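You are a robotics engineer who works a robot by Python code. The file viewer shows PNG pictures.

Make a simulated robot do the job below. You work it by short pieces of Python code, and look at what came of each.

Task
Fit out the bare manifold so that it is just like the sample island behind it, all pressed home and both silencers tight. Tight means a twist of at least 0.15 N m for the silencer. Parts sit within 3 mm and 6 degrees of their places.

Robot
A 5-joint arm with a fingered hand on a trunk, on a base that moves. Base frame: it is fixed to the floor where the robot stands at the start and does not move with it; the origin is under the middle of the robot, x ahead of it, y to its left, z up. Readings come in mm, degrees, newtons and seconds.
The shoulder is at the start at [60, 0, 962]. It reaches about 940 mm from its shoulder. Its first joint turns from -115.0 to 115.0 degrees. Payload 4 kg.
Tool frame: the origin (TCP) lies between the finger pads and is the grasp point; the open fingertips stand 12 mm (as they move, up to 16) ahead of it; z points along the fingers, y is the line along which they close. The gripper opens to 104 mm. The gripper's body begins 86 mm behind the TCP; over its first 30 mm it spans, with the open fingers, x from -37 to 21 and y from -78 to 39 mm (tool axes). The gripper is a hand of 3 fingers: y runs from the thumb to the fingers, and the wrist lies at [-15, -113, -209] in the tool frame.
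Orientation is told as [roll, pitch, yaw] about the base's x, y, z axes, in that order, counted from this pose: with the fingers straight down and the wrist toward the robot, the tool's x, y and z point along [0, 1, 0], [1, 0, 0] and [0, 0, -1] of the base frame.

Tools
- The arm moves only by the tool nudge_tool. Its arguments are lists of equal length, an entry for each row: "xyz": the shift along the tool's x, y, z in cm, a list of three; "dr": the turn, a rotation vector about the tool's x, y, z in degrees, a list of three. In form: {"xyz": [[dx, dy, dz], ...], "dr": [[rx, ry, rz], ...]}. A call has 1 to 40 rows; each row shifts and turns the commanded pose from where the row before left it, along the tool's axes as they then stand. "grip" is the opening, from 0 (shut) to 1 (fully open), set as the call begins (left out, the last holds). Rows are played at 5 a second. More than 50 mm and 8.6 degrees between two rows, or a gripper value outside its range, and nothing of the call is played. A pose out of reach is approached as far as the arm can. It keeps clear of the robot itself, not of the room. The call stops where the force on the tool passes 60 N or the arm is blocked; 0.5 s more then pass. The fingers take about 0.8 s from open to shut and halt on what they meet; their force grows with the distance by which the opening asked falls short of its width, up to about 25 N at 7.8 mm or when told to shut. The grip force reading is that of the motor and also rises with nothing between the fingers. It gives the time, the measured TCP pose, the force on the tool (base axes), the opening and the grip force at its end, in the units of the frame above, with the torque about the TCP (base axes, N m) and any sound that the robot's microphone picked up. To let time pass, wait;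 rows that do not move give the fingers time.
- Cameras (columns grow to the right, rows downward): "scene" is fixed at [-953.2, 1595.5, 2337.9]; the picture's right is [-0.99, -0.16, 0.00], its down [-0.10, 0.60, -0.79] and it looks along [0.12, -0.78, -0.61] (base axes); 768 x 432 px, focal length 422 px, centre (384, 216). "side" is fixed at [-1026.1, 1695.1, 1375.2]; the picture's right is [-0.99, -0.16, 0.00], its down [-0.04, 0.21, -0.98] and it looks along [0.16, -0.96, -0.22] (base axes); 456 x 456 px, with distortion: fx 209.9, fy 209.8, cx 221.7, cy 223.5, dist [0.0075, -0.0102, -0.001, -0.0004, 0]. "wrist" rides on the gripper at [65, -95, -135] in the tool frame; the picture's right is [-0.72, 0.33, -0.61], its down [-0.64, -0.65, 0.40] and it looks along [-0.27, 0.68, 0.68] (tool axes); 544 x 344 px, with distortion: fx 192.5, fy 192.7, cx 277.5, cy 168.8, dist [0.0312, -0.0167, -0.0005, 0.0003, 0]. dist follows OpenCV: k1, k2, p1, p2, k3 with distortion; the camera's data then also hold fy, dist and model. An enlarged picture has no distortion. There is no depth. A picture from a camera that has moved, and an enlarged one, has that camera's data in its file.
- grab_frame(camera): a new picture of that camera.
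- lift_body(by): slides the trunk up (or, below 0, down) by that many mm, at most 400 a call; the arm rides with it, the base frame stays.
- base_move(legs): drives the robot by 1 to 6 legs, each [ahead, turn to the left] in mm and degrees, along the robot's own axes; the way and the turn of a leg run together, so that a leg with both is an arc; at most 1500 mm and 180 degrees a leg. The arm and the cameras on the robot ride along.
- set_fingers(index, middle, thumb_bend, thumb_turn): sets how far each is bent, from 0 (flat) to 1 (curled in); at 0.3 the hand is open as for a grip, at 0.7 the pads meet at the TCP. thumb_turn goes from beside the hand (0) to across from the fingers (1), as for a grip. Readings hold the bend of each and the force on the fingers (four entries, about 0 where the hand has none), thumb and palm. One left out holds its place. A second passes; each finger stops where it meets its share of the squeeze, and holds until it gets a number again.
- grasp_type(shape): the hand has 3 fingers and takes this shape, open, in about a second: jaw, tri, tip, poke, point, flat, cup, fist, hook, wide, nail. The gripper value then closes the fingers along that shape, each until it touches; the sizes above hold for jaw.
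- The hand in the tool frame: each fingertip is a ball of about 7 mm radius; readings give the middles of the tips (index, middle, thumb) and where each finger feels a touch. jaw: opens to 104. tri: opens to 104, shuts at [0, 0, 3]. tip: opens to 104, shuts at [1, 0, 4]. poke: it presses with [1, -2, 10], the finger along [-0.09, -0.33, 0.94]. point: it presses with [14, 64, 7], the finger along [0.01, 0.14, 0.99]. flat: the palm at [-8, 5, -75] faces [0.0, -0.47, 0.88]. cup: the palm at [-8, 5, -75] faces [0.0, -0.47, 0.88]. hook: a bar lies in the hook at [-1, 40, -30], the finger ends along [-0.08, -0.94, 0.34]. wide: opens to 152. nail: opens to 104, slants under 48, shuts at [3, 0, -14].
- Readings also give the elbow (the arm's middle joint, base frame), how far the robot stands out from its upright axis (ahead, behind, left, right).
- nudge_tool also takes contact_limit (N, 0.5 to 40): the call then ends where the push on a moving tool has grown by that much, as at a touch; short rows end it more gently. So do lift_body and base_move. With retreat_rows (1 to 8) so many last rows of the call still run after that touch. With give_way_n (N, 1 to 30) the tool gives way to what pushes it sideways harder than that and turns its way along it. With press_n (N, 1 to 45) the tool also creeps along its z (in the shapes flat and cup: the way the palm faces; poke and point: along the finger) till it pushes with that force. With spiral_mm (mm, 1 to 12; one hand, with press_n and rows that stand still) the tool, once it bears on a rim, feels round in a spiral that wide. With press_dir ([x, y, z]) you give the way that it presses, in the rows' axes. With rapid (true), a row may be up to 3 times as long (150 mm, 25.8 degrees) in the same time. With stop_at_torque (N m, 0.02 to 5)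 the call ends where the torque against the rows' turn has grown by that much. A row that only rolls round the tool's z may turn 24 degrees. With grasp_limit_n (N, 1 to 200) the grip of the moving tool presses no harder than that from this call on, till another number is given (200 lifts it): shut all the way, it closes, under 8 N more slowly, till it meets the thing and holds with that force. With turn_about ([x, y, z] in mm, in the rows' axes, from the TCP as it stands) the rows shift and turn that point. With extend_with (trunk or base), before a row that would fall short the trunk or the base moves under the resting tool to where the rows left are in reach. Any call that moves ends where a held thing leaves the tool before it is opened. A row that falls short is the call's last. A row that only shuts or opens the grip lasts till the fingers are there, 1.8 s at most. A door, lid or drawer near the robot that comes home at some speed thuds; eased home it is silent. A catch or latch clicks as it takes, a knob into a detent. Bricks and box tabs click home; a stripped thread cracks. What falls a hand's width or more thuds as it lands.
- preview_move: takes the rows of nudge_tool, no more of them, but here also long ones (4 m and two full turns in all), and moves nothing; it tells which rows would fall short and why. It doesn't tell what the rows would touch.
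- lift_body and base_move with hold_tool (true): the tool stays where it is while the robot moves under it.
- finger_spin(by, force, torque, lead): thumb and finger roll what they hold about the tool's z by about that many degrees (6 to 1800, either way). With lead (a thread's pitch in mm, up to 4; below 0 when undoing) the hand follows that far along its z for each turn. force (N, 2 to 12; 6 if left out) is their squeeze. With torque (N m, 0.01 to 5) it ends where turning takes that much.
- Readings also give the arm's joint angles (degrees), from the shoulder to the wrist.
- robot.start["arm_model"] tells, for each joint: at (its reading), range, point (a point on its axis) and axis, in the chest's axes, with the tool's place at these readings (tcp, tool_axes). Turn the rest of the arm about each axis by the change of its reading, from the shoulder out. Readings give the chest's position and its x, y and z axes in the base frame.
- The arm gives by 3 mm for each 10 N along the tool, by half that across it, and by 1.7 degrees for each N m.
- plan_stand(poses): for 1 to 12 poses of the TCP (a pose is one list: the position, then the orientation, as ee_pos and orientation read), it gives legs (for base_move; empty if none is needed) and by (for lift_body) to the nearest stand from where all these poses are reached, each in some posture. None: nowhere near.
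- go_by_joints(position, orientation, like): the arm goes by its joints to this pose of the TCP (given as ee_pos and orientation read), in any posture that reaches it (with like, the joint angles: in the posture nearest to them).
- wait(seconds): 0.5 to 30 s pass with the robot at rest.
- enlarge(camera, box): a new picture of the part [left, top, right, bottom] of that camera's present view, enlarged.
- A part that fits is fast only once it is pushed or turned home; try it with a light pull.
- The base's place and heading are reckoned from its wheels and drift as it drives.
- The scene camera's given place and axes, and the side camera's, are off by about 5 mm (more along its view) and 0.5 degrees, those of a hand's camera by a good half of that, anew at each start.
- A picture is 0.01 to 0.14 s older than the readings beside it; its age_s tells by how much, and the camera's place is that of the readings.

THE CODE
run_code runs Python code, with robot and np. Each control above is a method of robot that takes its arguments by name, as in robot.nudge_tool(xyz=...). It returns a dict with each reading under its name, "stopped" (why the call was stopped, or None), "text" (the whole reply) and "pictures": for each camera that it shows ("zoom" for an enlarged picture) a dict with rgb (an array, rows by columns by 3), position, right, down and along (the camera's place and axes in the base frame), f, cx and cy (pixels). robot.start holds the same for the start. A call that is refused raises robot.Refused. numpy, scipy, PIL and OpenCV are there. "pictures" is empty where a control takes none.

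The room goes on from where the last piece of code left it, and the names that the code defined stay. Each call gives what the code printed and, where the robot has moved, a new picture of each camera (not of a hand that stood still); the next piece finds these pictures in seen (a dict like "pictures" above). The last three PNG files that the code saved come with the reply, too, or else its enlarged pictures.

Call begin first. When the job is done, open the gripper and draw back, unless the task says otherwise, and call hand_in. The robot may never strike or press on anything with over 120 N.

Request:
begin()

```text
The code runs in /workdir/runs/start0.
clock: 0.0
ee_pos: [586.6, -333.6, 1019.5]
orientation: [0.3, 0.0, -34.2]
ft_force: [0.7, 0.4, -0.2]
moment: [0.0, 0.02, 0.03]
gripper_width: 103.5
grip_force: 0.1
shape: jaw
bend: [0.3, 0.3, 0.3, 0.97]
finger forces: [0.1, 0.1, 0.1, 0.0, 0.0, 0.0]
fingertips: [[6.2, 57.6, 3.5], [-10.5, 58.6, 3.5], [0.2, -59.4, 1.4]]
joint angles: [33.7, 20.7, 0.0, 81.3, 0.0, 40.9, 0.5]
elbow: [188.0, -86.7, 1266.7]
trunk travel left (down, up): [-475.0, 515.0]
robot x, y, heading: [-2.7, -2.2, 0.1]
stands out: [650.0, 286.0, 326.0, 393.0]
chest position: [-0.0, -0.4, 961.4]
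chest axes: [[1.0, 0.0, 0.0], [0.0, 1.0, 0.0], [0.0, 0.0, 1.0]]
at 0 s; pictures: scene, wrist, side
```

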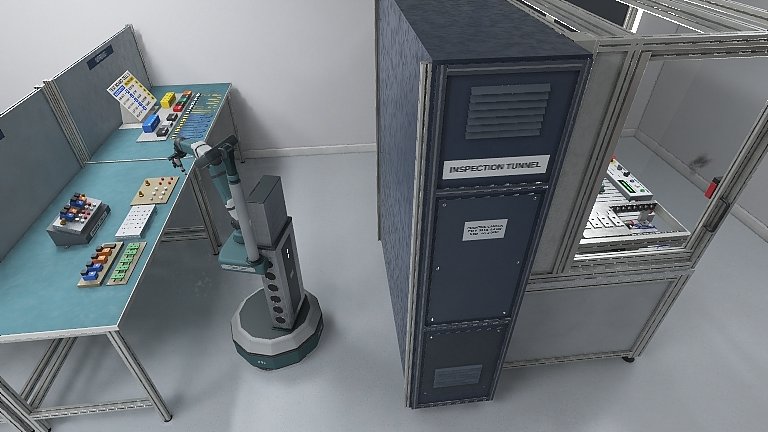

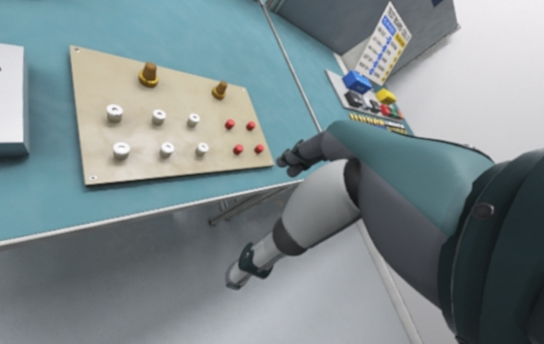

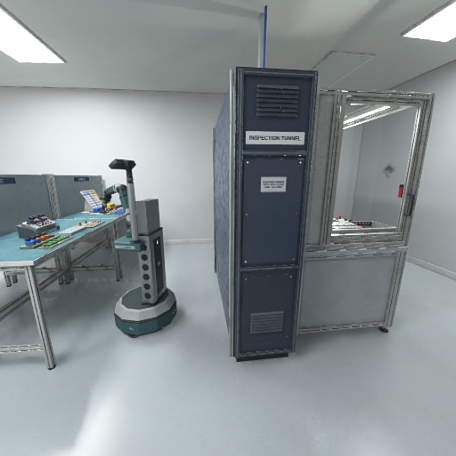

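```python
import pprint
s=robot.start
for k,v in s.items():
    if k not in('pictures','text'): print(k,':',v)
for c,p in s['pictures'].items():
    print(c,{k:v for k,v in p.items() if k!='rgb'})
r=robot.enlarge(camera='scene',box=[30,165,200,295])
r=robot.enlarge(camera='scene',box=[40,185,120,250])
r=robot.enlarge(camera='scene',box=[70,225,160,295])
print(r['pictures']['zoom']['rgb'].shape)
```

```text
stopped : None
clock : 0.0
ee_pos : [586.6, -333.6, 1019.5]
orientation : [0.3, 0.0, -34.2]
ft_force : [0.7, 0.4, -0.2]
moment : [0.0, 0.02, 0.03]
gripper_width : 103.5
grip_force : 0.1
shape : jaw
bend : [0.3, 0.3, 0.3, 0.97]
finger forces : [0.1, 0.1, 0.1, 0.0, 0.0, 0.0]
fingertips : [[6.2, 57.6, 3.5], [-10.5, 58.6, 3.5], [0.2, -59.4, 1.4]]
joint angles : [33.7, 20.7, 0.0, 81.3, 0.0, 40.9, 0.5]
elbow : [188.0, -86.7, 1266.7]
trunk travel left (down, up) : [-475.0, 515.0]
robot x, y, heading : [-2.7, -2.2, 0.1]
stands out : [650.0, 286.0, 326.0, 393.0]
chest position : [-0.0, -0.4, 961.4]
chest axes : [[1.0, 0.0, 0.0], [0.0, 1.0, 0.0], [0.0, 0.0, 1.0]]
arm_model : {'at': [33.73, 20.75, 0.0, 81.31, 0.0, 40.94, 0.53], 'range': [[-112.0, 112.0], [-18.0, 155.0], [0.0, 0.0], [2.0, 147.0], [0.0, 0.0], [-115.0, 115.0], [-172.0, 172.0]], 'point': [[60.0, 0.0, -99.9], [60.0, 0.0, 0.1], [90.0, -20.0, 95.3], [189.0, -86.1, 304.2], [287.8, -152.1, 317.0], [483.9, -283.0, 266.7], [519.0, -306.4, 210.8]], 'axis': [[0.0, 0.0, -1.0], [0.5552, 0.8317, 0.0], [0.0, 0.0, 0.0], [0.5552, 0.8317, 0.0], [0.0, 0.0, 0.0], [0.5552, 0.8317, 0.0], [0.5006, -0.3342, -0.7986]], 'slides': [False, False, False, False, False, False, False], 'tcp': [587.0, -333.3, 57.6], 'tool_axes': [[0.5613, 0.8276, 0.0056], [0.8276, -0.5613, 0.0001], [0.0032, 0.0045, -1.0]]}
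scene {'position': array([-953.2, 1595.5, 2337.9]), 'right': array([-0.9878, -0.156 ,  0.    ]), 'down': array([-0.0954,  0.6039, -0.7914]), 'along': array([ 0.1234, -0.7817, -0.6114]), 'f': 422.3, 'cx': 384.0, 'cy': 216.0, 'age_s': 0.04}
wrist {'position': array([ 543.7, -226.4, 1153.4]), 'right': array([-0.1351, -0.7804,  0.6105]), 'down': array([-0.8983, -0.1634, -0.4079]), 'along': array([ 0.4181, -0.6035, -0.6789]), 'f': 192.5, 'cx': 277.5, 'cy': 168.8, 'fy': 192.7, 'dist': array([ 0.0312, -0.0167, -0.0005,  0.0003,  0.    ]), 'model': 'radial', 'age_s': 0.027}
side {'position': array([-1026.1,  1695.1,  1375.2]), 'right': array([-0.9866, -0.1629,  0.    ]), 'down': array([-0.035 ,  0.2123, -0.9766]), 'along': array([ 0.1591, -0.9635, -0.2152]), 'f': 209.9, 'cx': 221.7, 'cy': 223.5, 'fy': 209.8, 'dist': array([ 0.0075, -0.0102, -0.001 , -0.0004,  0.    ]), 'model': 'radial', 'age_s': 0.088}
(432, 768, 3)
at 0 s; pictures: 002_zoom.png, 003_zoom.png, 004_zoom.png
```

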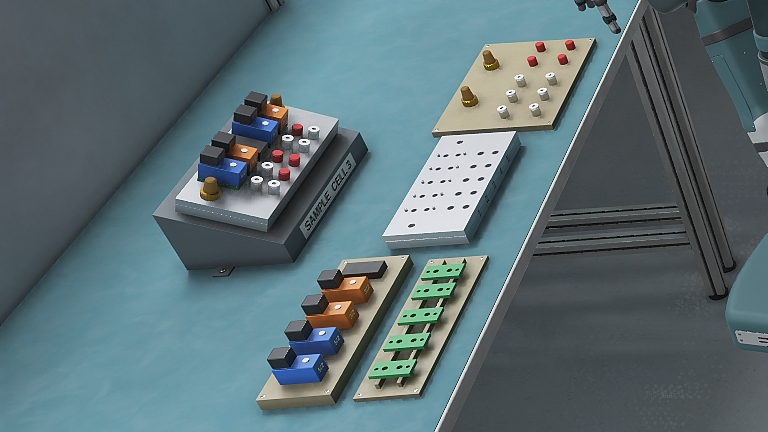

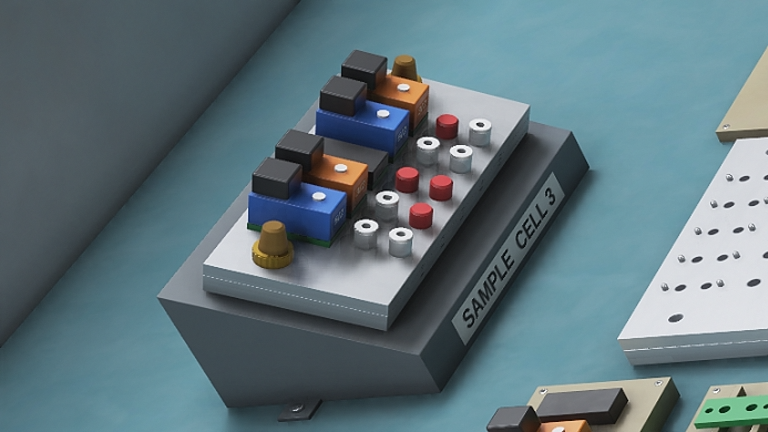

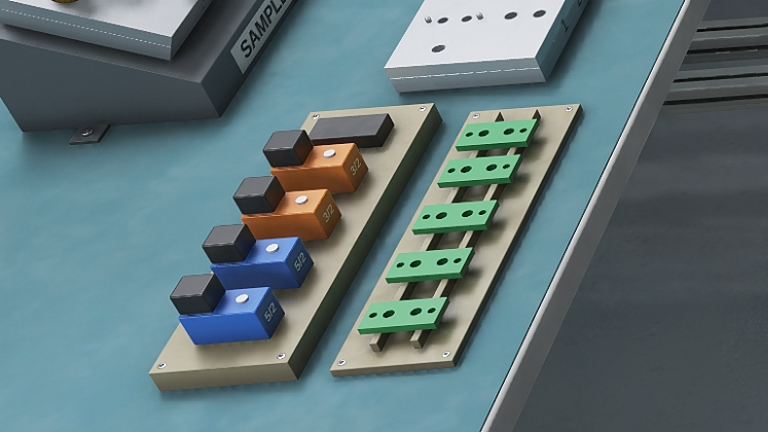

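```python
r=robot.enlarge(camera='scene',box=[55,188,115,235])
r=robot.enlarge(camera='scene',box=[105,198,165,242])
r=robot.enlarge(camera='scene',box=[122,170,186,210])
print(r['pictures']['zoom']['rgb'].shape)
```

```text
(432, 768, 3)
at 0 s; pictures: 005_zoom.png, 006_zoom.png, 007_zoom.png
```

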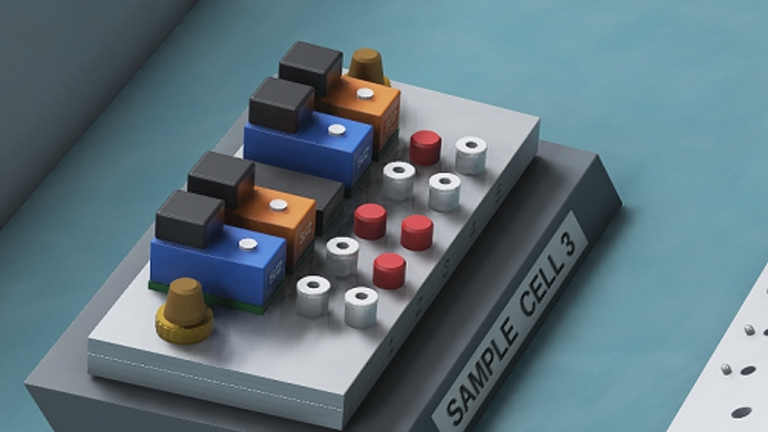

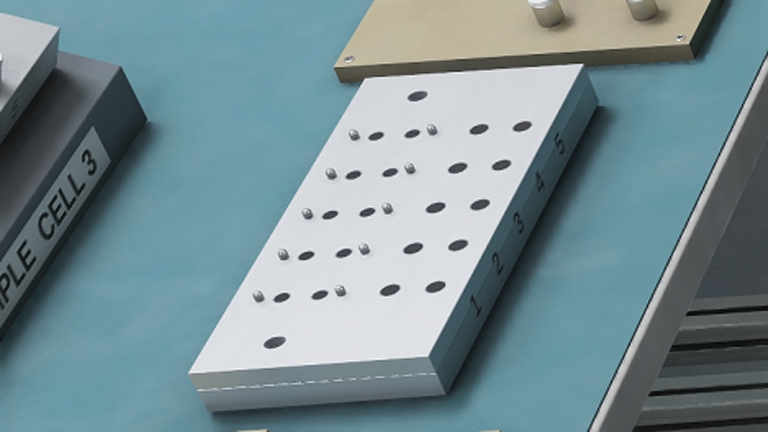

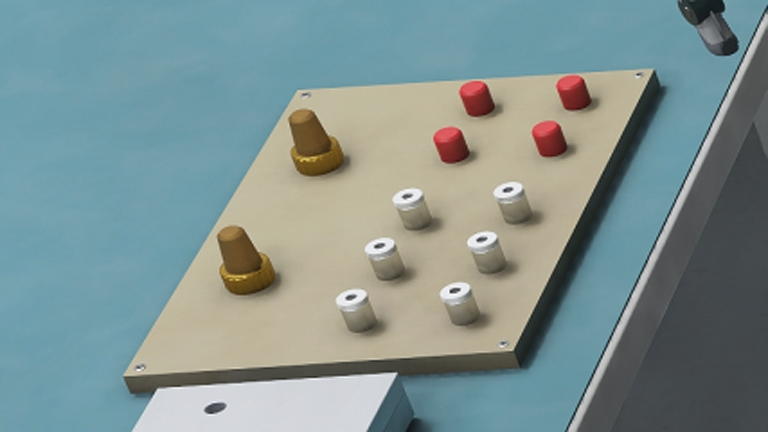

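```python
r=robot.enlarge(camera='side',box=[10,205,90,260])
r=robot.enlarge(camera='wrist',box=[60,35,290,195])
r=robot.enlarge(camera='scene',box=[130,110,350,380])
print({k:v for k,v in r['pictures']['zoom'].items() if k!='rgb'})
```

```text
{'position': array([-953.2, 1595.5, 2337.9]), 'right': array([-0.9878, -0.156 ,  0.    ]), 'down': array([-0.0954,  0.6039, -0.7914]), 'along': array([ 0.1234, -0.7817, -0.6114]), 'f': 675.8, 'cx': 614.4, 'cy': 169.6, 'age_s': 0.04}
at 0 s; pictures: 008_zoom.png, 009_zoom.png, 010_zoom.png
```

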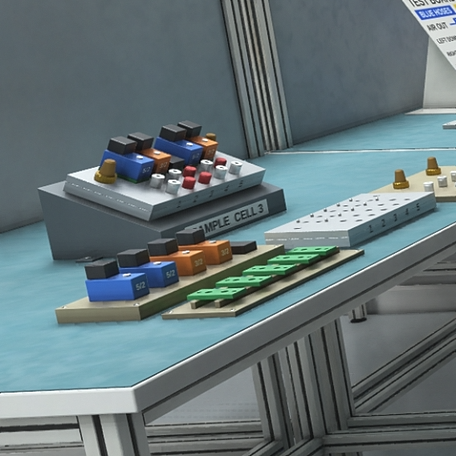

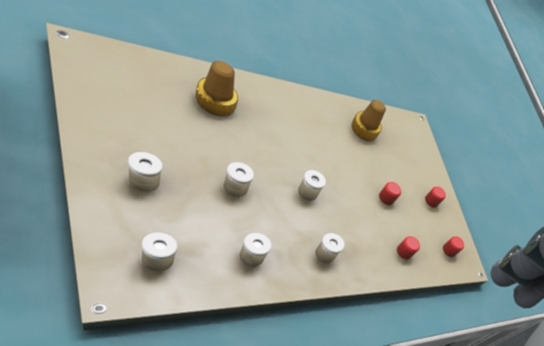

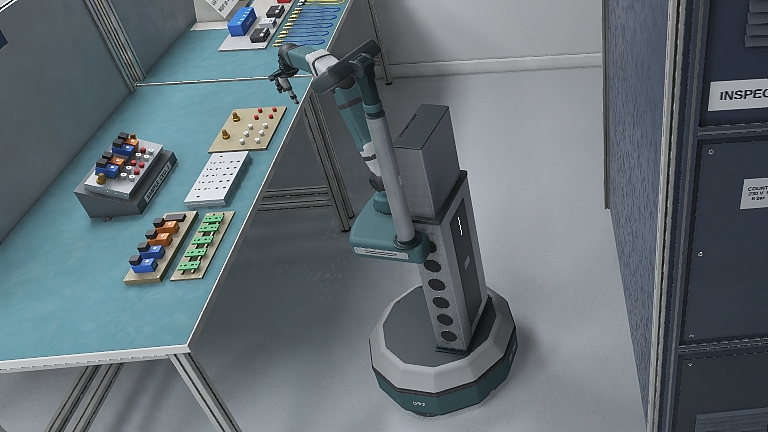

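```python
import time, cv2, os
from scipy.spatial.transform import Rotation as Rot
from PIL import Image, ImageDraw
np.set_printoptions(precision=2,suppress=True,linewidth=150)
R0=np.array([[0,1,0],[1,0,0],[0,0,-1.]]).T
def ori2R(o): return Rot.from_euler('xyz',o,degrees=True).as_matrix()@R0
def R2ori(R): return Rot.from_matrix(R@R0.T).as_euler('xyz',degrees=True)
def camR(p):
    M=np.array([p['right'],p['down'],p['along']],float).T
    U,S,Vt=np.linalg.svd(M); return U@Vt
def ray(p,uv):
    fy=p.get('fy',p['f'])
    if 'dist' in p and p['dist'] is not None:
        K=np.array([[p['f'],0,p['cx']],[0,fy,p['cy']],[0,0,1]])
        x,y=cv2.undistortPoints(np.array([[uv]],float),K,np.array(p['dist']))[0,0]
    else: x,y=(uv[0]-p['cx'])/p['f'],(uv[1]-p['cy'])/fy
    d=camR(p)@np.array([x,y,1.]); return np.array(p['position'],float),d/np.linalg.norm(d)
def onz(p,uv,z):
    o,d=ray(p,uv); return o+d*(z-o[2])/d[2]
def tri(rays):
    A=np.zeros((3,3));b=np.zeros(3)
    for o,d in rays:
        M=np.eye(3)-np.outer(d,d);A+=M;b+=M@o
    X=np.linalg.solve(A,b)
    return X,[round(float(np.linalg.norm(np.cross(X-o,d))),2) for o,d in rays]
def proj(p,X):
    X=np.atleast_2d(np.array(X,float)); Y=(X-p['position'])@camR(p)
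    fy=p.get('fy',p['f'])
    K=np.array([[p['f'],0,p['cx']],[0,fy,p['cy']],[0,0,1]])
    d=np.array(p['dist']) if p.get('dist') is not None else np.zeros(5)
    return cv2.projectPoints(Y,np.zeros(3),np.zeros(3),K,d)[0][:,0]
zs1=robot.enlarge(camera='scene',box=[122,170,186,210])['pictures']['zoom']
zw1=robot.enlarge(camera='wrist',box=[60,35,290,195])['pictures']['zoom']
print({k:v for k,v in zw1.items() if k!='rgb'})
for a,b in [((140,367),(63,33)),((305,95),(422,118)),((639,75),(480,274)),((503,344),(99,308))]:
    print(tri([ray(zs1,a),ray(zw1,b)]))
print(os.listdir('.'))
```

```text
{'position': array([ 543.7, -226.4, 1153.4]), 'right': array([-0.14, -0.78,  0.61]), 'down': array([-0.9 , -0.16, -0.41]), 'along': array([ 0.42, -0.6 , -0.68]), 'f': 417.8, 'cx': 493.6, 'cy': 288.7, 'age_s': 0.027}
(array([ 822.72, -150.29,  882.75]), [2.82, 2.82])
(array([ 874.47, -391.78,  898.74]), [1.75, 1.75])
(array([ 718.25, -460.16,  880.58]), [8.56, 8.56])
(array([ 646.29, -202.08,  879.88]), [5.82, 5.82])
['now.json', '.link', '.new', '.mark', '.shown', 'printed.txt', 'pics']
at 0 s; pictures: 011_zoom.png, 012_zoom.png
```

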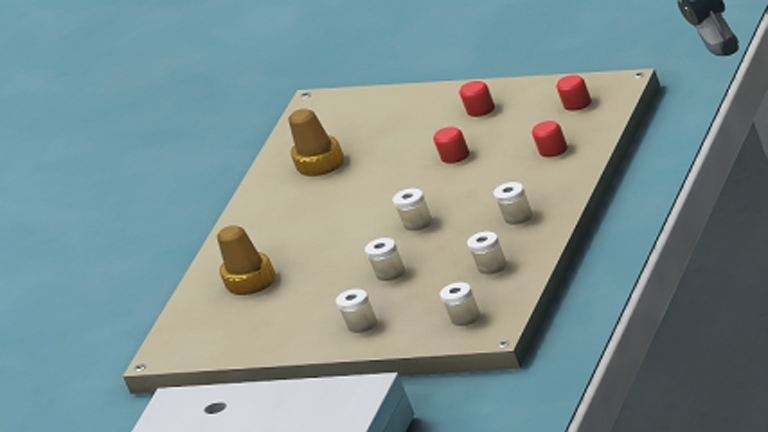

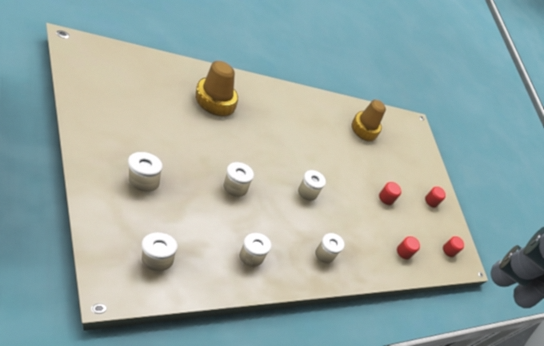

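```python
z2=robot.enlarge(camera='scene',box=[30,165,200,295])['pictures']['zoom']
print({k:v for k,v in z2.items() if k!='rgb'})
for n,uv,z in [('tray FL',(557,124),882),('tray BL',(432,132),882),('tray BR',(486,43),882),('tray FR',(596,38),882),
  ('man FL',(465,230),895),('man BL',(383,236),895),('man BR',(441,136),895),('man FR',(516,132),895),
  ('vt FL',(331,394),890),('vt BL',(257,400),890),('vt BR',(344,259),890),('vt FR',(410,256),890),
  ('gt FL',(418,394),875),('gt BL',(353,399),875),('gt BR',(416,260),875),('gt FR',(488,256),875),
  ('edge1',(436,430),868),('edge2',(640,2),868),('samp FL',(293,262),868),('samp BL',(187,268),868)]:
    print(n,onz(z2,uv,z))
sc=robot.start['pictures']['scene']
print(onz(sc,(118,326),868),onz(sc,(0,337),868),onz(sc,(232,83),868))
print(robot.start['text'])
```

```text
{'position': array([-953.2, 1595.5, 2337.9]), 'right': array([-0.99, -0.16,  0.  ]), 'down': array([-0.1 ,  0.6 , -0.79]), 'along': array([ 0.12, -0.78, -0.61]), 'f': 1403.5, 'cx': 1276.1, 'cy': 169.5, 'age_s': 0.04}
tray FL [ 619.23 -197.46  882.  ]
tray BL [ 822.86 -140.99  882.  ]
tray BR [ 901.75 -421.76  882.  ]
tray FR [ 702.61 -471.32  882.  ]
man FL [589.52 107.89 895.  ]
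man BL [708.9  141.66 895.  ]
man BR [ 784.22 -117.18  895.  ]
man FR [ 662.49 -148.31  895.  ]
vt FL [564.05 457.46 890.  ]
vt BL [658.04 483.76 890.  ]
vt BR [738.6  196.34 890.  ]
vt FR [641.51 173.83 890.  ]
gt FL [458.39 426.5  875.  ]
gt BL [542.69 449.46 875.  ]
gt BR [642.62 166.32 875.  ]
gt FR [536.39 139.89 875.  ]
edge1 [397.88 478.5  868.  ]
edge2 [ 703.09 -631.08  868.  ]
samp FL [838.99 194.12 868.  ]
samp BL [993.41 232.89 868.  ]
[342.72 649.53 868.  ] [790.53 776.83 868.  ] [ 1112.73 -2121.26   868.  ]
clock: 0.0
ee_pos: [586.6, -333.6, 1019.5]
orientation: [0.3, 0.0, -34.2]
ft_force: [0.7, 0.4, -0.2]
moment: [0.0, 0.02, 0.03]
gripper_width: 103.5
grip_force: 0.1
shape: jaw
bend: [0.3, 0.3, 0.3, 0.97]
finger forces: [0.1, 0.1, 0.1, 0.0, 0.0, 0.0]
fingertips: [[6.2, 57.6, 3.5], [-10.5, 58.6, 3.5], [0.2, -59.4, 1.4]]
joint angles: [33.7, 20.7, 0.0, 81.3, 0.0, 40.9, 0.5]
elbow: [188.0, -86.7, 1266.7]
trunk travel left (down, up): [-475.0, 515.0]
robot x, y, heading: [-2.7, -2.2, 0.1]
stands out: [650.0, 286.0, 326.0, 393.0]
chest position: [-0.0, -0.4, 961.4]
chest axes: [[1.0, 0.0, 0.0], [0.0, 1.0, 0.0], [0.0, 0.0, 1.0]]
at 0 s; pictures: 013_zoom.png
```

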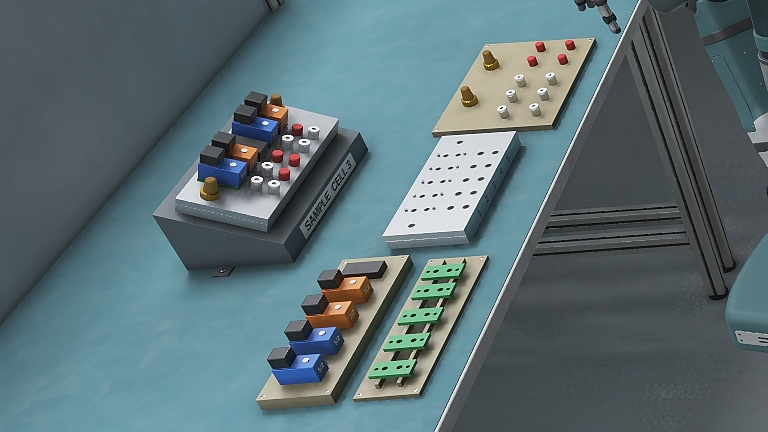

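```python
A0=np.array([0.602,0,-0.7986]);A0/=np.linalg.norm(A0)
WR=np.array([-15,-113.5,-209.])
last=robot.start
def Rz(a): return Rot.from_euler('z',a,degrees=True).as_matrix()
def Ry(a): return Rot.from_euler('y',a,degrees=True).as_matrix()
def shoulder(r=None):
    r=r or last
    h=r['robot x, y, heading'][2]
    return np.array(r['chest position'])+Rz(h)@np.array([60,0,0.])
def feasR(P,beta=0,q7=0,S=None):
    S=shoulder() if S is None else S
    Rl=Ry(beta)@Rot.from_rotvec(A0*np.radians(q7)).as_matrix()@R0
    w=Rl@WR; d=np.array(P,float)-S; r=np.hypot(d[0],d[1])
    az=np.degrees(np.arctan2(d[1],d[0])+np.arcsin(w[1]/r))
    return Rz(az)@Rl
def decomp(R):
    a=R@(R0.T@A0); az=np.degrees(np.arctan2(a[1],a[0]))
    return az
def cur(r=None):
    r=r or last
    return np.array(r['ee_pos'],float),ori2R(r['orientation'])
CMD={'P':cur()[0],'R':feasR(cur()[0]),'b':0.,'q':0.}
def brief(r):
    print('t',r['clock'],'pos',r['ee_pos'],'ori',r['orientation'],'F',r['ft_force'],'M',r['moment'],'w',r['gripper_width'],'gf',r['grip_force'],'stop',r['stopped'])
def rows_for(P0,Rr0,poses):
    xyz=[];dr=[];P,R=P0,Rr0
    for Pn,Rn in poses:
        xyz.append((R.T@(Pn-P)/10).tolist()); dr.append(np.degrees(Rot.from_matrix(R.T@Rn).as_rotvec()).tolist()); P,R=Pn,Rn
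    return xyz,dr
def path(P1,b1,q1,step=30,astep=5,minn=1):
    P0,b0,q0=CMD['P'],CMD['b'],CMD['q'];P1=np.array(P1,float)
    ang=np.degrees(Rot.from_matrix(CMD['R'].T@feasR(P1,b1,q1)).magnitude())
    n=int(max(minn,np.ceil(np.linalg.norm(P1-P0)/step),np.ceil(max(ang,abs(b1-b0),abs(q1-q0))/astep)))
    out=[]
    for i in range(1,n+1):
        t=i/n;P=P0+(P1-P0)*t;out.append((P,feasR(P,b0+(b1-b0)*t,q0+(q1-q0)*t)))
    return out
print(shoulder(),R2ori(CMD['R']))
ps=path([586,-333,1070],0,0)
x,d=rows_for(CMD['P'],CMD['R'],ps)
r=robot.preview_move(xyz=x,dr=d);print(r['text'])
r=robot.nudge_tool(xyz=x,dr=d);last=r;print(r['text']);CMD.update(P=ps[-1][0],R=ps[-1][1])
ps=path([560,-40,1070],0,0)
x,d=rows_for(CMD['P'],CMD['R'],ps)
r=robot.nudge_tool(xyz=x,dr=d);last=r;print(r['text']);CMD.update(P=ps[-1][0],R=ps[-1][1]);print(R2ori(CMD['R']))
print(r['pictures'].keys())
```

```text
[ 60.   -0.3 961.4] [  0.     0.   -33.71]
every row is in reach
fingertips at the last pose, as now bent (base frame): [[638.0, -360.0, 1067.0], [629.0, -375.0, 1066.0], [537.0, -300.0, 1068.0]]
clock: 0.8
ee_pos: [585.6, -331.5, 1072.1]
orientation: [0.3, 0.0, -34.2]
ft_force: [-0.6, 0.5, 0.4]
moment: [0.03, 0.01, 0.04]
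gripper_width: 103.5
grip_force: 0.2
shape: jaw
bend: [0.3, 0.3, 0.3, 0.97]
finger forces: [0.1, 0.0, 0.0, 0.0, 0.0, 0.0]
fingertips: [[6.2, 57.6, 3.5], [-10.5, 58.6, 3.5], [0.2, -59.4, 1.4]]
joint angles: [33.7, 20.1, 0.0, 73.9, 0.0, 49.0, 0.5]
elbow: [188.9, -84.8, 1264.8]
joints allow a turn about the tool's z of: [0.0, 0.0]
trunk travel left (down, up): [-475.0, 515.0]
robot x, y, heading: [-2.7, -2.2, 0.1]
stands out: [649.0, 286.0, 326.0, 391.0]
chest position: [0.1, -0.4, 961.4]
chest axes: [[1.0, 0.0, -0.0001], [0.0, 1.0, 0.0], [0.0001, 0.0, 1.0]]
clock: 3.4
ee_pos: [562.4, -40.2, 1070.5]
orientation: [0.2, 0.0, -6.5]
ft_force: [0.0, -0.2, -1.1]
moment: [0.0, 0.0, -0.01]
gripper_width: 103.5
grip_force: 0.1
shape: jaw
bend: [0.3, 0.3, 0.3, 0.97]
finger forces: [0.0, 0.1, 0.1, 0.0, 0.0, 0.1]
fingertips: [[6.2, 57.6, 3.5], [-10.5, 58.6, 3.5], [0.2, -59.4, 1.4]]
joint angles: [6.2, -0.5, 0.0, 100.0, 0.0, 43.5, 0.3]
elbow: [93.7, -4.1, 1303.1]
joints allow a turn about the tool's z of: [0.0, 0.0]
trunk travel left (down, up): [-475.0, 515.0]
robot x, y, heading: [-2.7, -2.2, 0.1]
stands out: [638.0, 286.0, 326.0, 326.0]
chest position: [-0.0, -0.3, 961.4]
chest axes: [[1.0, 0.0, 0.0], [0.0, 1.0, -0.0001], [0.0, 0.0001, 1.0]]
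[ 0.    0.   -6.26]
dict_keys([])
at 3 s; pictures: scene, wrist, side
```

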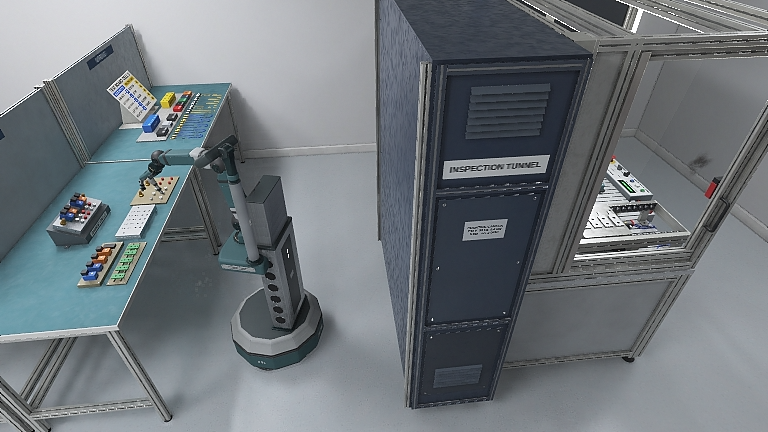

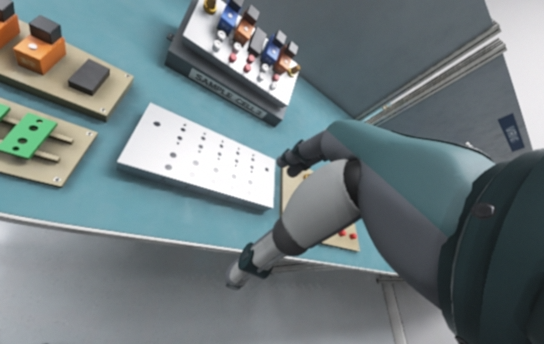

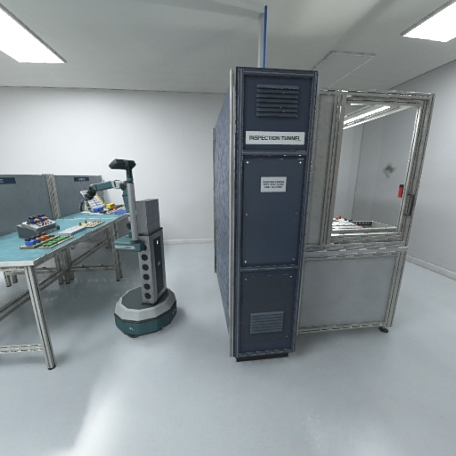

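```python
def mv(P1,b=None,q=None,step=30,astep=5,minn=1,hold=0,verbose=True,**kw):
    global last
    b=CMD['b'] if b is None else b; q=CMD['q'] if q is None else q
    ps=path(P1,b,q,step,astep,minn); ps=ps+[ps[-1]]*hold
    while ps:
        chunk,ps=ps[:40],ps[40:]
        x,d=rows_for(CMD['P'],CMD['R'],chunk)
        r=robot.nudge_tool(xyz=x,dr=d,**kw);last=r
        CMD.update(P=chunk[-1][0],R=chunk[-1][1])
        if r['stopped']:
            CMD.update(P=cur()[0],R=cur()[1]);break
    CMD.update(b=b,q=q)
    if verbose: brief(r)
    return r
for i in range(2):
    last=robot.wait(seconds=0.5);brief(last)
for P in [[560,-40,1075],[560,-40,1070],[565,-40,1070],[560,-40,1070],[555,-40,1070],[560,-40,1070],[560,-35,1070],[560,-40,1070],[560,-45,1070],[560,-40,1070]]:
    mv(P,hold=2); print('   ',P,np.array(last['ee_pos'])-P,last['joint angles'],last['chest position'])
r=robot.enlarge(camera='wrist',box=[160,0,320,125])
r=robot.enlarge(camera='wrist',box=[110,95,290,215])
r=robot.enlarge(camera='wrist',box=[0,40,150,195])
```

```text
t 3.9 pos [562.7, -39.7, 1070.5] ori [0.2, 0.0, -6.5] F [-0.4, 0.3, -0.2] M [0.01, -0.01, -0.02] w 103.5 gf 0.1 stop None
t 4.4 pos [562.7, -39.8, 1070.5] ori [0.2, 0.0, -6.5] F [-0.3, 1.0, -0.7] M [-0.01, 0.01, -0.01] w 103.5 gf 0.0 stop None
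t 5.1 pos [562.5, -38.5, 1075.2] ori [0.2, -0.1, -6.5] F [-0.3, 0.3, -0.7] M [0.0, 0.03, 0.01] w 103.5 gf 0.0 stop None
    [560, -40, 1075] [2.5 1.5 0.2] [6.2, -0.5, 0.0, 99.2, 0.0, 44.3, 0.4] [-0.0, -0.3, 961.4]
t 5.9 pos [561.9, -39.1, 1071.3] ori [0.3, 0.0, -6.5] F [-0.1, 0.5, 0.2] M [0.02, 0.0, 0.02] w 103.5 gf 0.1 stop None
    [560, -40, 1070] [1.9 0.9 1.3] [6.2, -0.5, 0.0, 99.9, 0.0, 43.6, 0.4] [-0.0, -0.3, 961.4]
t 6.5 pos [568.5, -39.1, 1071.1] ori [0.3, 0.0, -6.5] F [-0.8, 0.5, 0.1] M [-0.03, 0.0, 0.01] w 103.5 gf 0.1 stop None
    [565, -40, 1070] [3.5 0.9 1.1] [6.1, 0.4, 0.0, 99.0, 0.0, 43.7, 0.5] [-0.1, -0.3, 961.4]
t 7.2 pos [562.1, -39.1, 1070.9] ori [0.2, 0.0, -6.5] F [0.5, 0.1, 0.2] M [0.01, 0.0, 0.0] w 103.5 gf 0.1 stop None
    [560, -40, 1070] [2.1 0.9 0.9] [6.3, -0.4, 0.0, 99.9, 0.0, 43.6, 0.4] [0.1, -0.3, 961.4]
t 7.9 pos [557.4, -38.7, 1071.3] ori [0.2, -0.1, -6.5] F [0.3, -0.7, -0.1] M [-0.01, -0.02, -0.01] w 103.5 gf 0.1 stop None
    [555, -40, 1070] [2.4 1.3 1.3] [6.2, -1.4, 0.0, 100.8, 0.0, 43.6, 0.4] [0.1, -0.3, 961.4]
t 8.6 pos [562.9, -38.5, 1070.6] ori [0.2, 0.0, -6.5] F [-0.2, 0.0, -0.2] M [0.0, -0.01, 0.0] w 103.5 gf 0.0 stop None
    [560, -40, 1070] [2.9 1.5 0.6] [6.2, -0.5, 0.0, 99.8, 0.0, 43.7, 0.4] [-0.1, -0.3, 961.4]
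t 9.3 pos [563.6, -34.9, 1071.7] ori [0.1, 0.0, -5.9] F [0.0, 0.6, 0.8] M [-0.01, -0.01, -0.02] w 103.5 gf 0.1 stop None
    [560, -35, 1070] [3.6 0.1 1.7] [5.7, -0.5, 0.0, 99.9, 0.0, 43.7, 0.4] [-0.0, -0.4, 961.4]
t 10.0 pos [562.0, -40.5, 1071.0] ori [0.2, 0.2, -6.5] F [0.2, 0.8, 1.3] M [0.01, -0.01, 0.0] w 103.5 gf 0.0 stop None
    [560, -40, 1070] [ 2.  -0.5  1. ] [6.3, -0.4, 0.0, 99.8, 0.0, 43.7, 0.4] [-0.0, -0.3, 961.4]
t 10.7 pos [563.2, -44.2, 1071.1] ori [0.4, -0.3, -7.4] F [0.3, 0.1, -0.1] M [-0.01, 0.01, 0.02] w 103.5 gf 0.0 stop None
    [560, -45, 1070] [3.2 0.8 1.1] [6.9, -0.6, 0.0, 100.1, 0.0, 43.3, 0.6] [-0.0, -0.3, 961.4]
t 11.4 pos [562.6, -39.7, 1070.3] ori [0.4, -0.2, -6.9] F [0.1, -0.2, -0.2] M [0.01, 0.02, -0.06] w 103.5 gf 0.0 stop None
    [560, -40, 1070] [2.6 0.3 0.3] [6.3, -0.6, 0.0, 100.1, 0.0, 43.2, 0.6] [-0.0, -0.4, 961.4]
at 11 s; pictures: scene, wrist, side, 030_zoom.png, 031_zoom.png, 032_zoom.png
```

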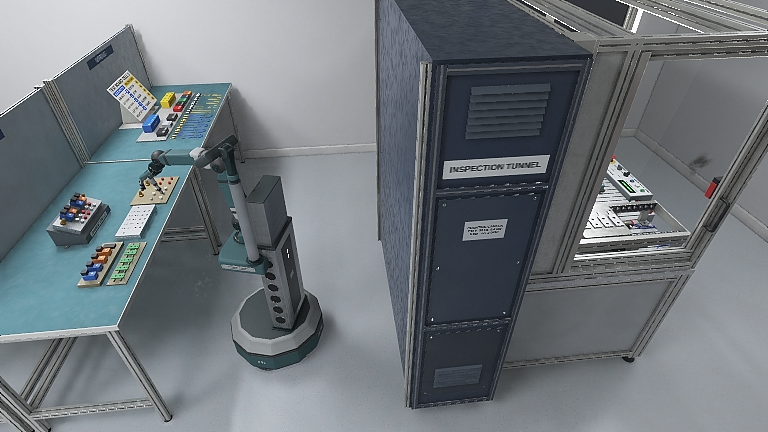

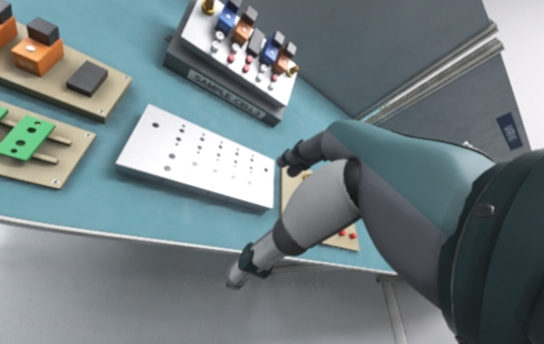

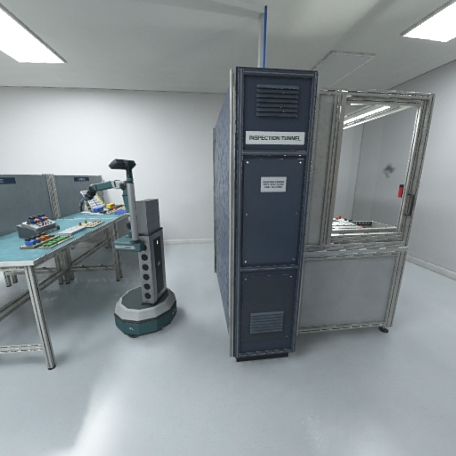

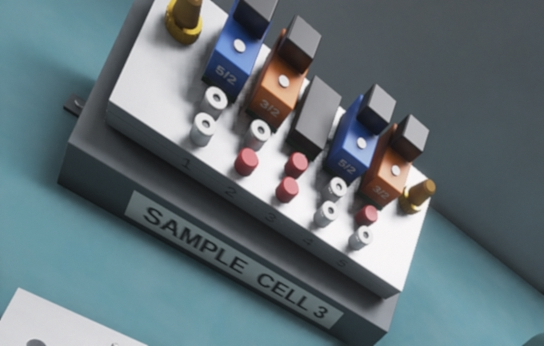

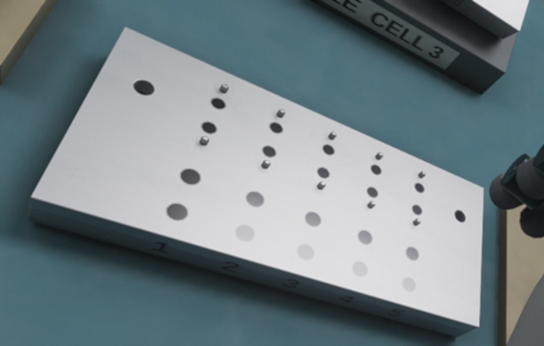

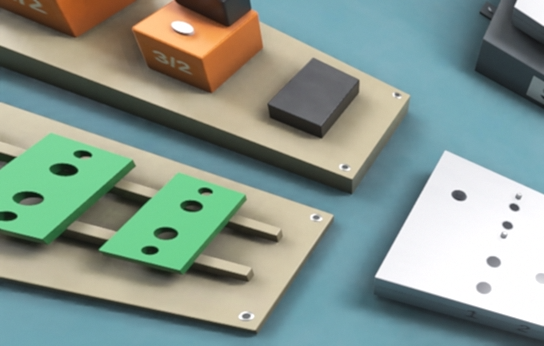

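```python
def wcam(r=None):
    return robot.grab_frame(camera='wrist')['pictures']['wrist']
def tiles(pts,mag=4,cam=None,pad=4):
    cam=cam or wcam()
    uv=proj(cam,pts); l,t=np.maximum(uv.min(0)-pad,0); rr,bb=np.minimum(uv.max(0)+pad,[544,344])
    w,h=544/mag,344/mag
    nx=int(max(1,np.ceil((rr-l-w)/(w*0.88))+1)); ny=int(max(1,np.ceil((bb-t-h)/(h*0.85))+1))
    xs=np.linspace(l,rr-w,nx) if nx>1 else [(l+rr-w)/2]; ys=np.linspace(t,bb-h,ny) if ny>1 else [(t+bb-h)/2]
    out=[]
    for y in ys:
        for x in xs:
            x=int(np.clip(x,0,544-w));y=int(np.clip(y,0,344-h))
            out.append(robot.enlarge(camera='wrist',box=[x,y,int(x+w),int(y+h)])['pictures']['zoom'])
    return out
def sample_tiles(T,X):
    # X: HxWx3 world pts
    H,W=X.shape[:2]; acc=np.zeros((H,W,3),np.float32); ws=np.zeros((H,W),np.float32)
    for p in T:
        Y=(X-p['position'])@camR(p)
        u=(p['f']*Y[...,0]/Y[...,2]+p['cx']).astype(np.float32); v=(p.get('fy',p['f'])*Y[...,1]/Y[...,2]+p['cy']).astype(np.float32)
        h,w=p['rgb'].shape[:2]
        wt=np.clip(np.minimum(np.minimum(u,w-1-u),np.minimum(v,h-1-v)),0,None)*(Y[...,2]>0); wt=wt**2
        acc+=cv2.remap(p['rgb'],u-0.5,v-0.5,cv2.INTER_CUBIC).astype(np.float32)*wt[...,None]; ws+=wt
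    return (acc/np.maximum(ws,1e-6)[...,None]).clip(0,255).astype(np.uint8)
def view(T,target,width=200,W=1000,H=700,up=(0,0,1)):
    o=np.array(T[0]['position']);a=np.array(target,float)-o;D=np.linalg.norm(a);a/=D
    rt=np.cross(a,up);rt/=np.linalg.norm(rt);dn=np.cross(a,rt);f=W/width*D
    u,v=np.meshgrid(np.arange(W)+.5-W/2,np.arange(H)+.5-H/2)
    X=o+(a+u[...,None]/f*rt+v[...,None]/f*dn)*D
    return dict(rgb=sample_tiles(T,X),position=o,right=rt,down=dn,along=a,f=f,cx=W/2,cy=H/2)
def look(target,width=200,mag=4,name='v.png',W=1000,H=700):
    cam=wcam();o=cam['position'];a=np.array(target,float)-o;a/=np.linalg.norm(a)
    rt=np.cross(a,[0,0,1]);rt/=np.linalg.norm(rt);dn=np.cross(a,rt)
    pts=[np.array(target)+rt*i*width/2+dn*j*width/2*H/W for i in(-1,0,1) for j in(-1,0,1)]
    T=tiles(pts,mag,cam); v=view(T,target,width,W,H); v['T']=T
    if name: Image.fromarray(v['rgb']).save(name)
    return v
mv([740,-20,1070])
t0=time.time()
v=look([950,40,960],320,4,'v1.png',1200,800);print(len(v['T']),time.time()-t0)
```

```text
t 13.3 pos [742.2, -19.8, 1071.5] ori [0.5, 0.0, -3.7] F [-0.3, -0.6, -0.7] M [0.03, -0.01, -0.05] w 103.5 gf 0.0 stop None
6 8.813220977783203
at 13 s; pictures: scene, wrist, side, v1.png
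```

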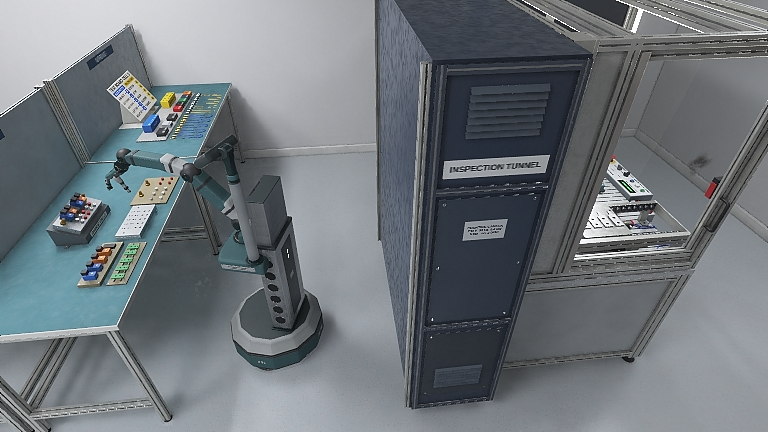

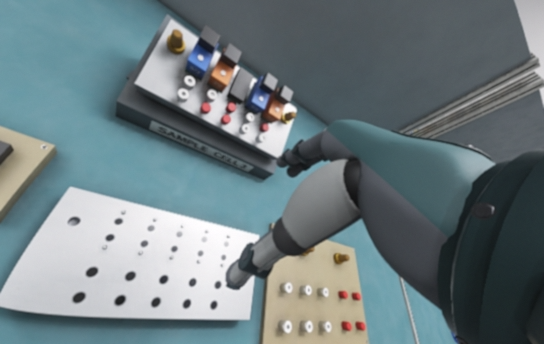

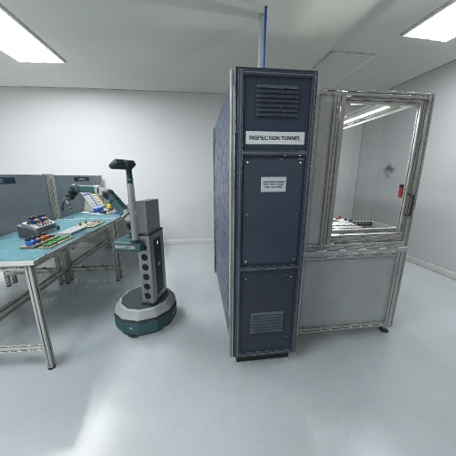

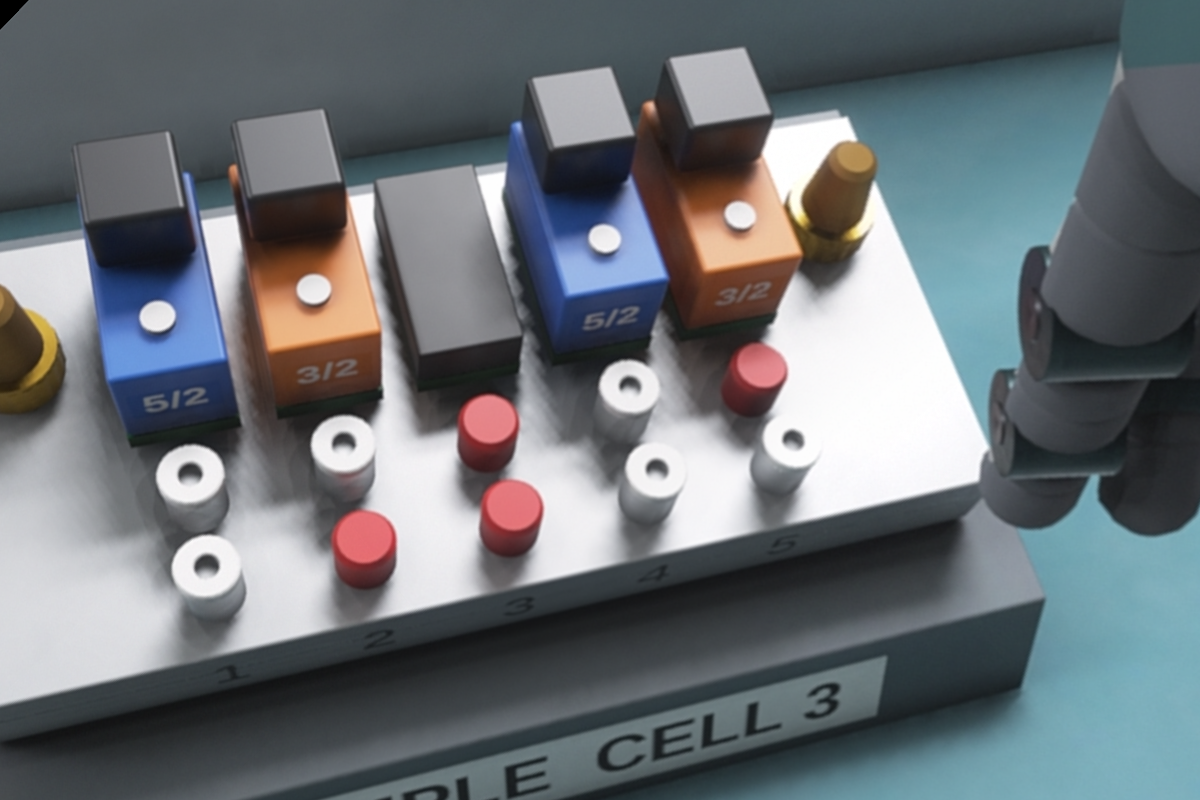

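```python
def ortho(T,c,yaw,size,z,s=4):
    # image up = direction yaw ; image left = +lateral
    H,W=int(size[0]*s),int(size[1]*s)
    u,v=np.meshgrid(np.arange(W)+.5-W/2,np.arange(H)+.5-H/2)
    e1=Rz(yaw)@[1,0,0];e2=Rz(yaw)@[0,1,0];c3=np.array([c[0],c[1],z])
    X=c3-v[...,None]/s*e1-u[...,None]/s*e2
    return sample_tiles(T,X),(lambda uu,vv:c3-(vv-H/2)/s*e1-(uu-W/2)/s*e2)
def boxpts(c,yaw,size,z):
    e1=Rz(yaw)@[1,0,0];e2=Rz(yaw)@[0,1,0];c3=np.array([c[0],c[1],z])
    return [c3+i*size[0]/2*e1+j*size[1]/2*e2 for i in(-1,0,1) for j in(-1,0,1)]
VIEWS=[]
def shot(c,yaw,size,z,mag=3):
    global last
    last=robot.wait(seconds=0.6)
    g=robot.grab_frame(camera='wrist');cam=g['pictures']['wrist']
    T=tiles(boxpts(c,yaw,size,z),mag,cam)
    return dict(T=T,cam=cam,r=last,cmd=dict(CMD))
MC=(686,-4)
mv([640,-110,1010],b=10)
s_=shot(MC,15.5,(140,290),895);VIEWS.append(s_)
im,fn=ortho(s_['T'],MC,15.5,(160,310),895);Image.fromarray(im).save('o1.png');print(len(s_['T']))
```

```text
t 14.8 pos [642.3, -108.8, 1012.0] ori [0.4, 9.8, -12.7] F [0.0, 0.1, 0.3] M [0.04, 0.0, 0.01] w 103.8 gf 0.0 stop None
4
at 15 s; pictures: scene, wrist, side, o1.png
```

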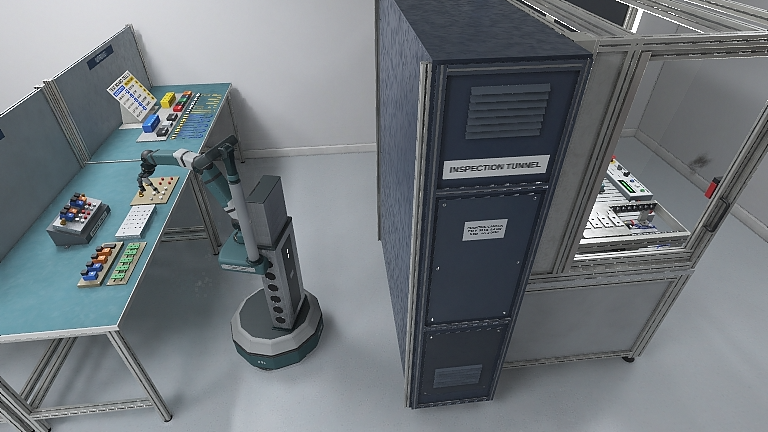

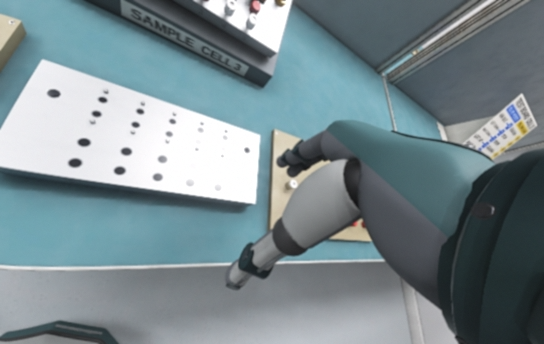

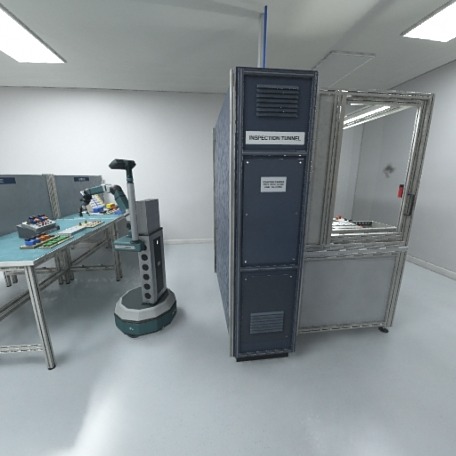

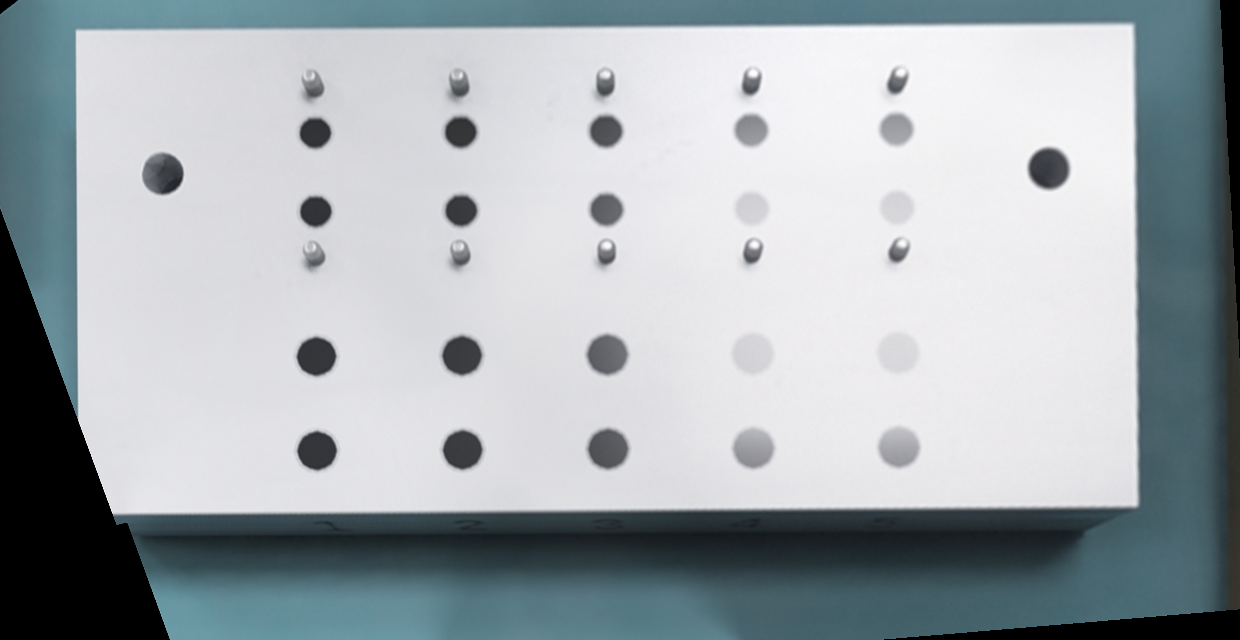

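```python
poses=[([690,-70,1000],0,0),([620,-60,1010],30,0),([660,-20,1010],0,35),([680,-120,1010],0,-35),([600,-80,960],0,0),([700,-100,1040],20,-20),([600,-30,1020],15,45),([700,-50,1020],-20,0),([640,-140,980],15,-60)]
ims=[]
for P,b,q in poses:
    mv(P,b=b,q=q)
    s_=shot(MC,15.5,(120,240),895,mag=2.5);VIEWS.append(s_)
    im,fn=ortho(s_['T'],MC,15.5,(160,310),897,s=1.5);ims.append(im)
Image.fromarray(np.vstack([np.hstack(ims[i:i+3]) for i in (0,3,6)])).save('o1.png')
```

```text
t 16.5 pos [692.9, -70.8, 1002.9] ori [0.1, -0.1, -8.0] F [0.2, -0.4, 0.7] M [0.03, -0.03, 0.01] w 103.8 gf 0.0 stop None
t 18.8 pos [621.8, -60.6, 1011.0] ori [0.1, 29.9, -8.2] F [0.7, -0.3, 0.8] M [0.05, 0.02, -0.03] w 103.8 gf 0.1 stop None
t 21.7 pos [663.1, -19.0, 1012.6] ori [20.7, 4.9, -32.9] F [0.5, -0.2, 0.2] M [0.02, 0.0, 0.0] w 103.8 gf 0.1 stop None
t 25.5 pos [681.1, -120.4, 1012.2] ori [-20.0, 4.9, 16.8] F [0.1, -0.6, 0.1] M [-0.06, 0.0, 0.0] w 103.8 gf 0.0 stop None
t 27.9 pos [601.5, -79.9, 961.9] ori [0.3, -0.4, -10.4] F [0.9, -0.2, -0.4] M [0.0, 0.0, 0.01] w 103.8 gf 0.0 stop None
t 30.3 pos [701.0, -99.5, 1042.3] ori [-6.0, 20.8, 7.5] F [0.6, 1.0, -0.2] M [-0.04, 0.01, -0.01] w 103.8 gf 0.0 stop None
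t 33.8 pos [601.9, -29.8, 1020.4] ori [16.7, 20.2, -44.3] F [-0.6, -0.3, 0.5] M [0.0, 0.01, -0.01] w 103.8 gf 0.0 stop None
t 37.3 pos [702.2, -50.8, 1023.3] ori [0.4, -20.0, -6.2] F [-0.3, -0.2, 0.2] M [0.02, 0.01, -0.04] w 103.8 gf 0.0 stop None
t 40.8 pos [642.2, -140.3, 981.0] ori [-20.9, 23.9, 37.4] F [-0.4, -0.3, 0.2] M [-0.02, 0.01, -0.01] w 103.8 gf 0.1 stop None
at 41 s; pictures: scene, wrist, side, o1.png
```

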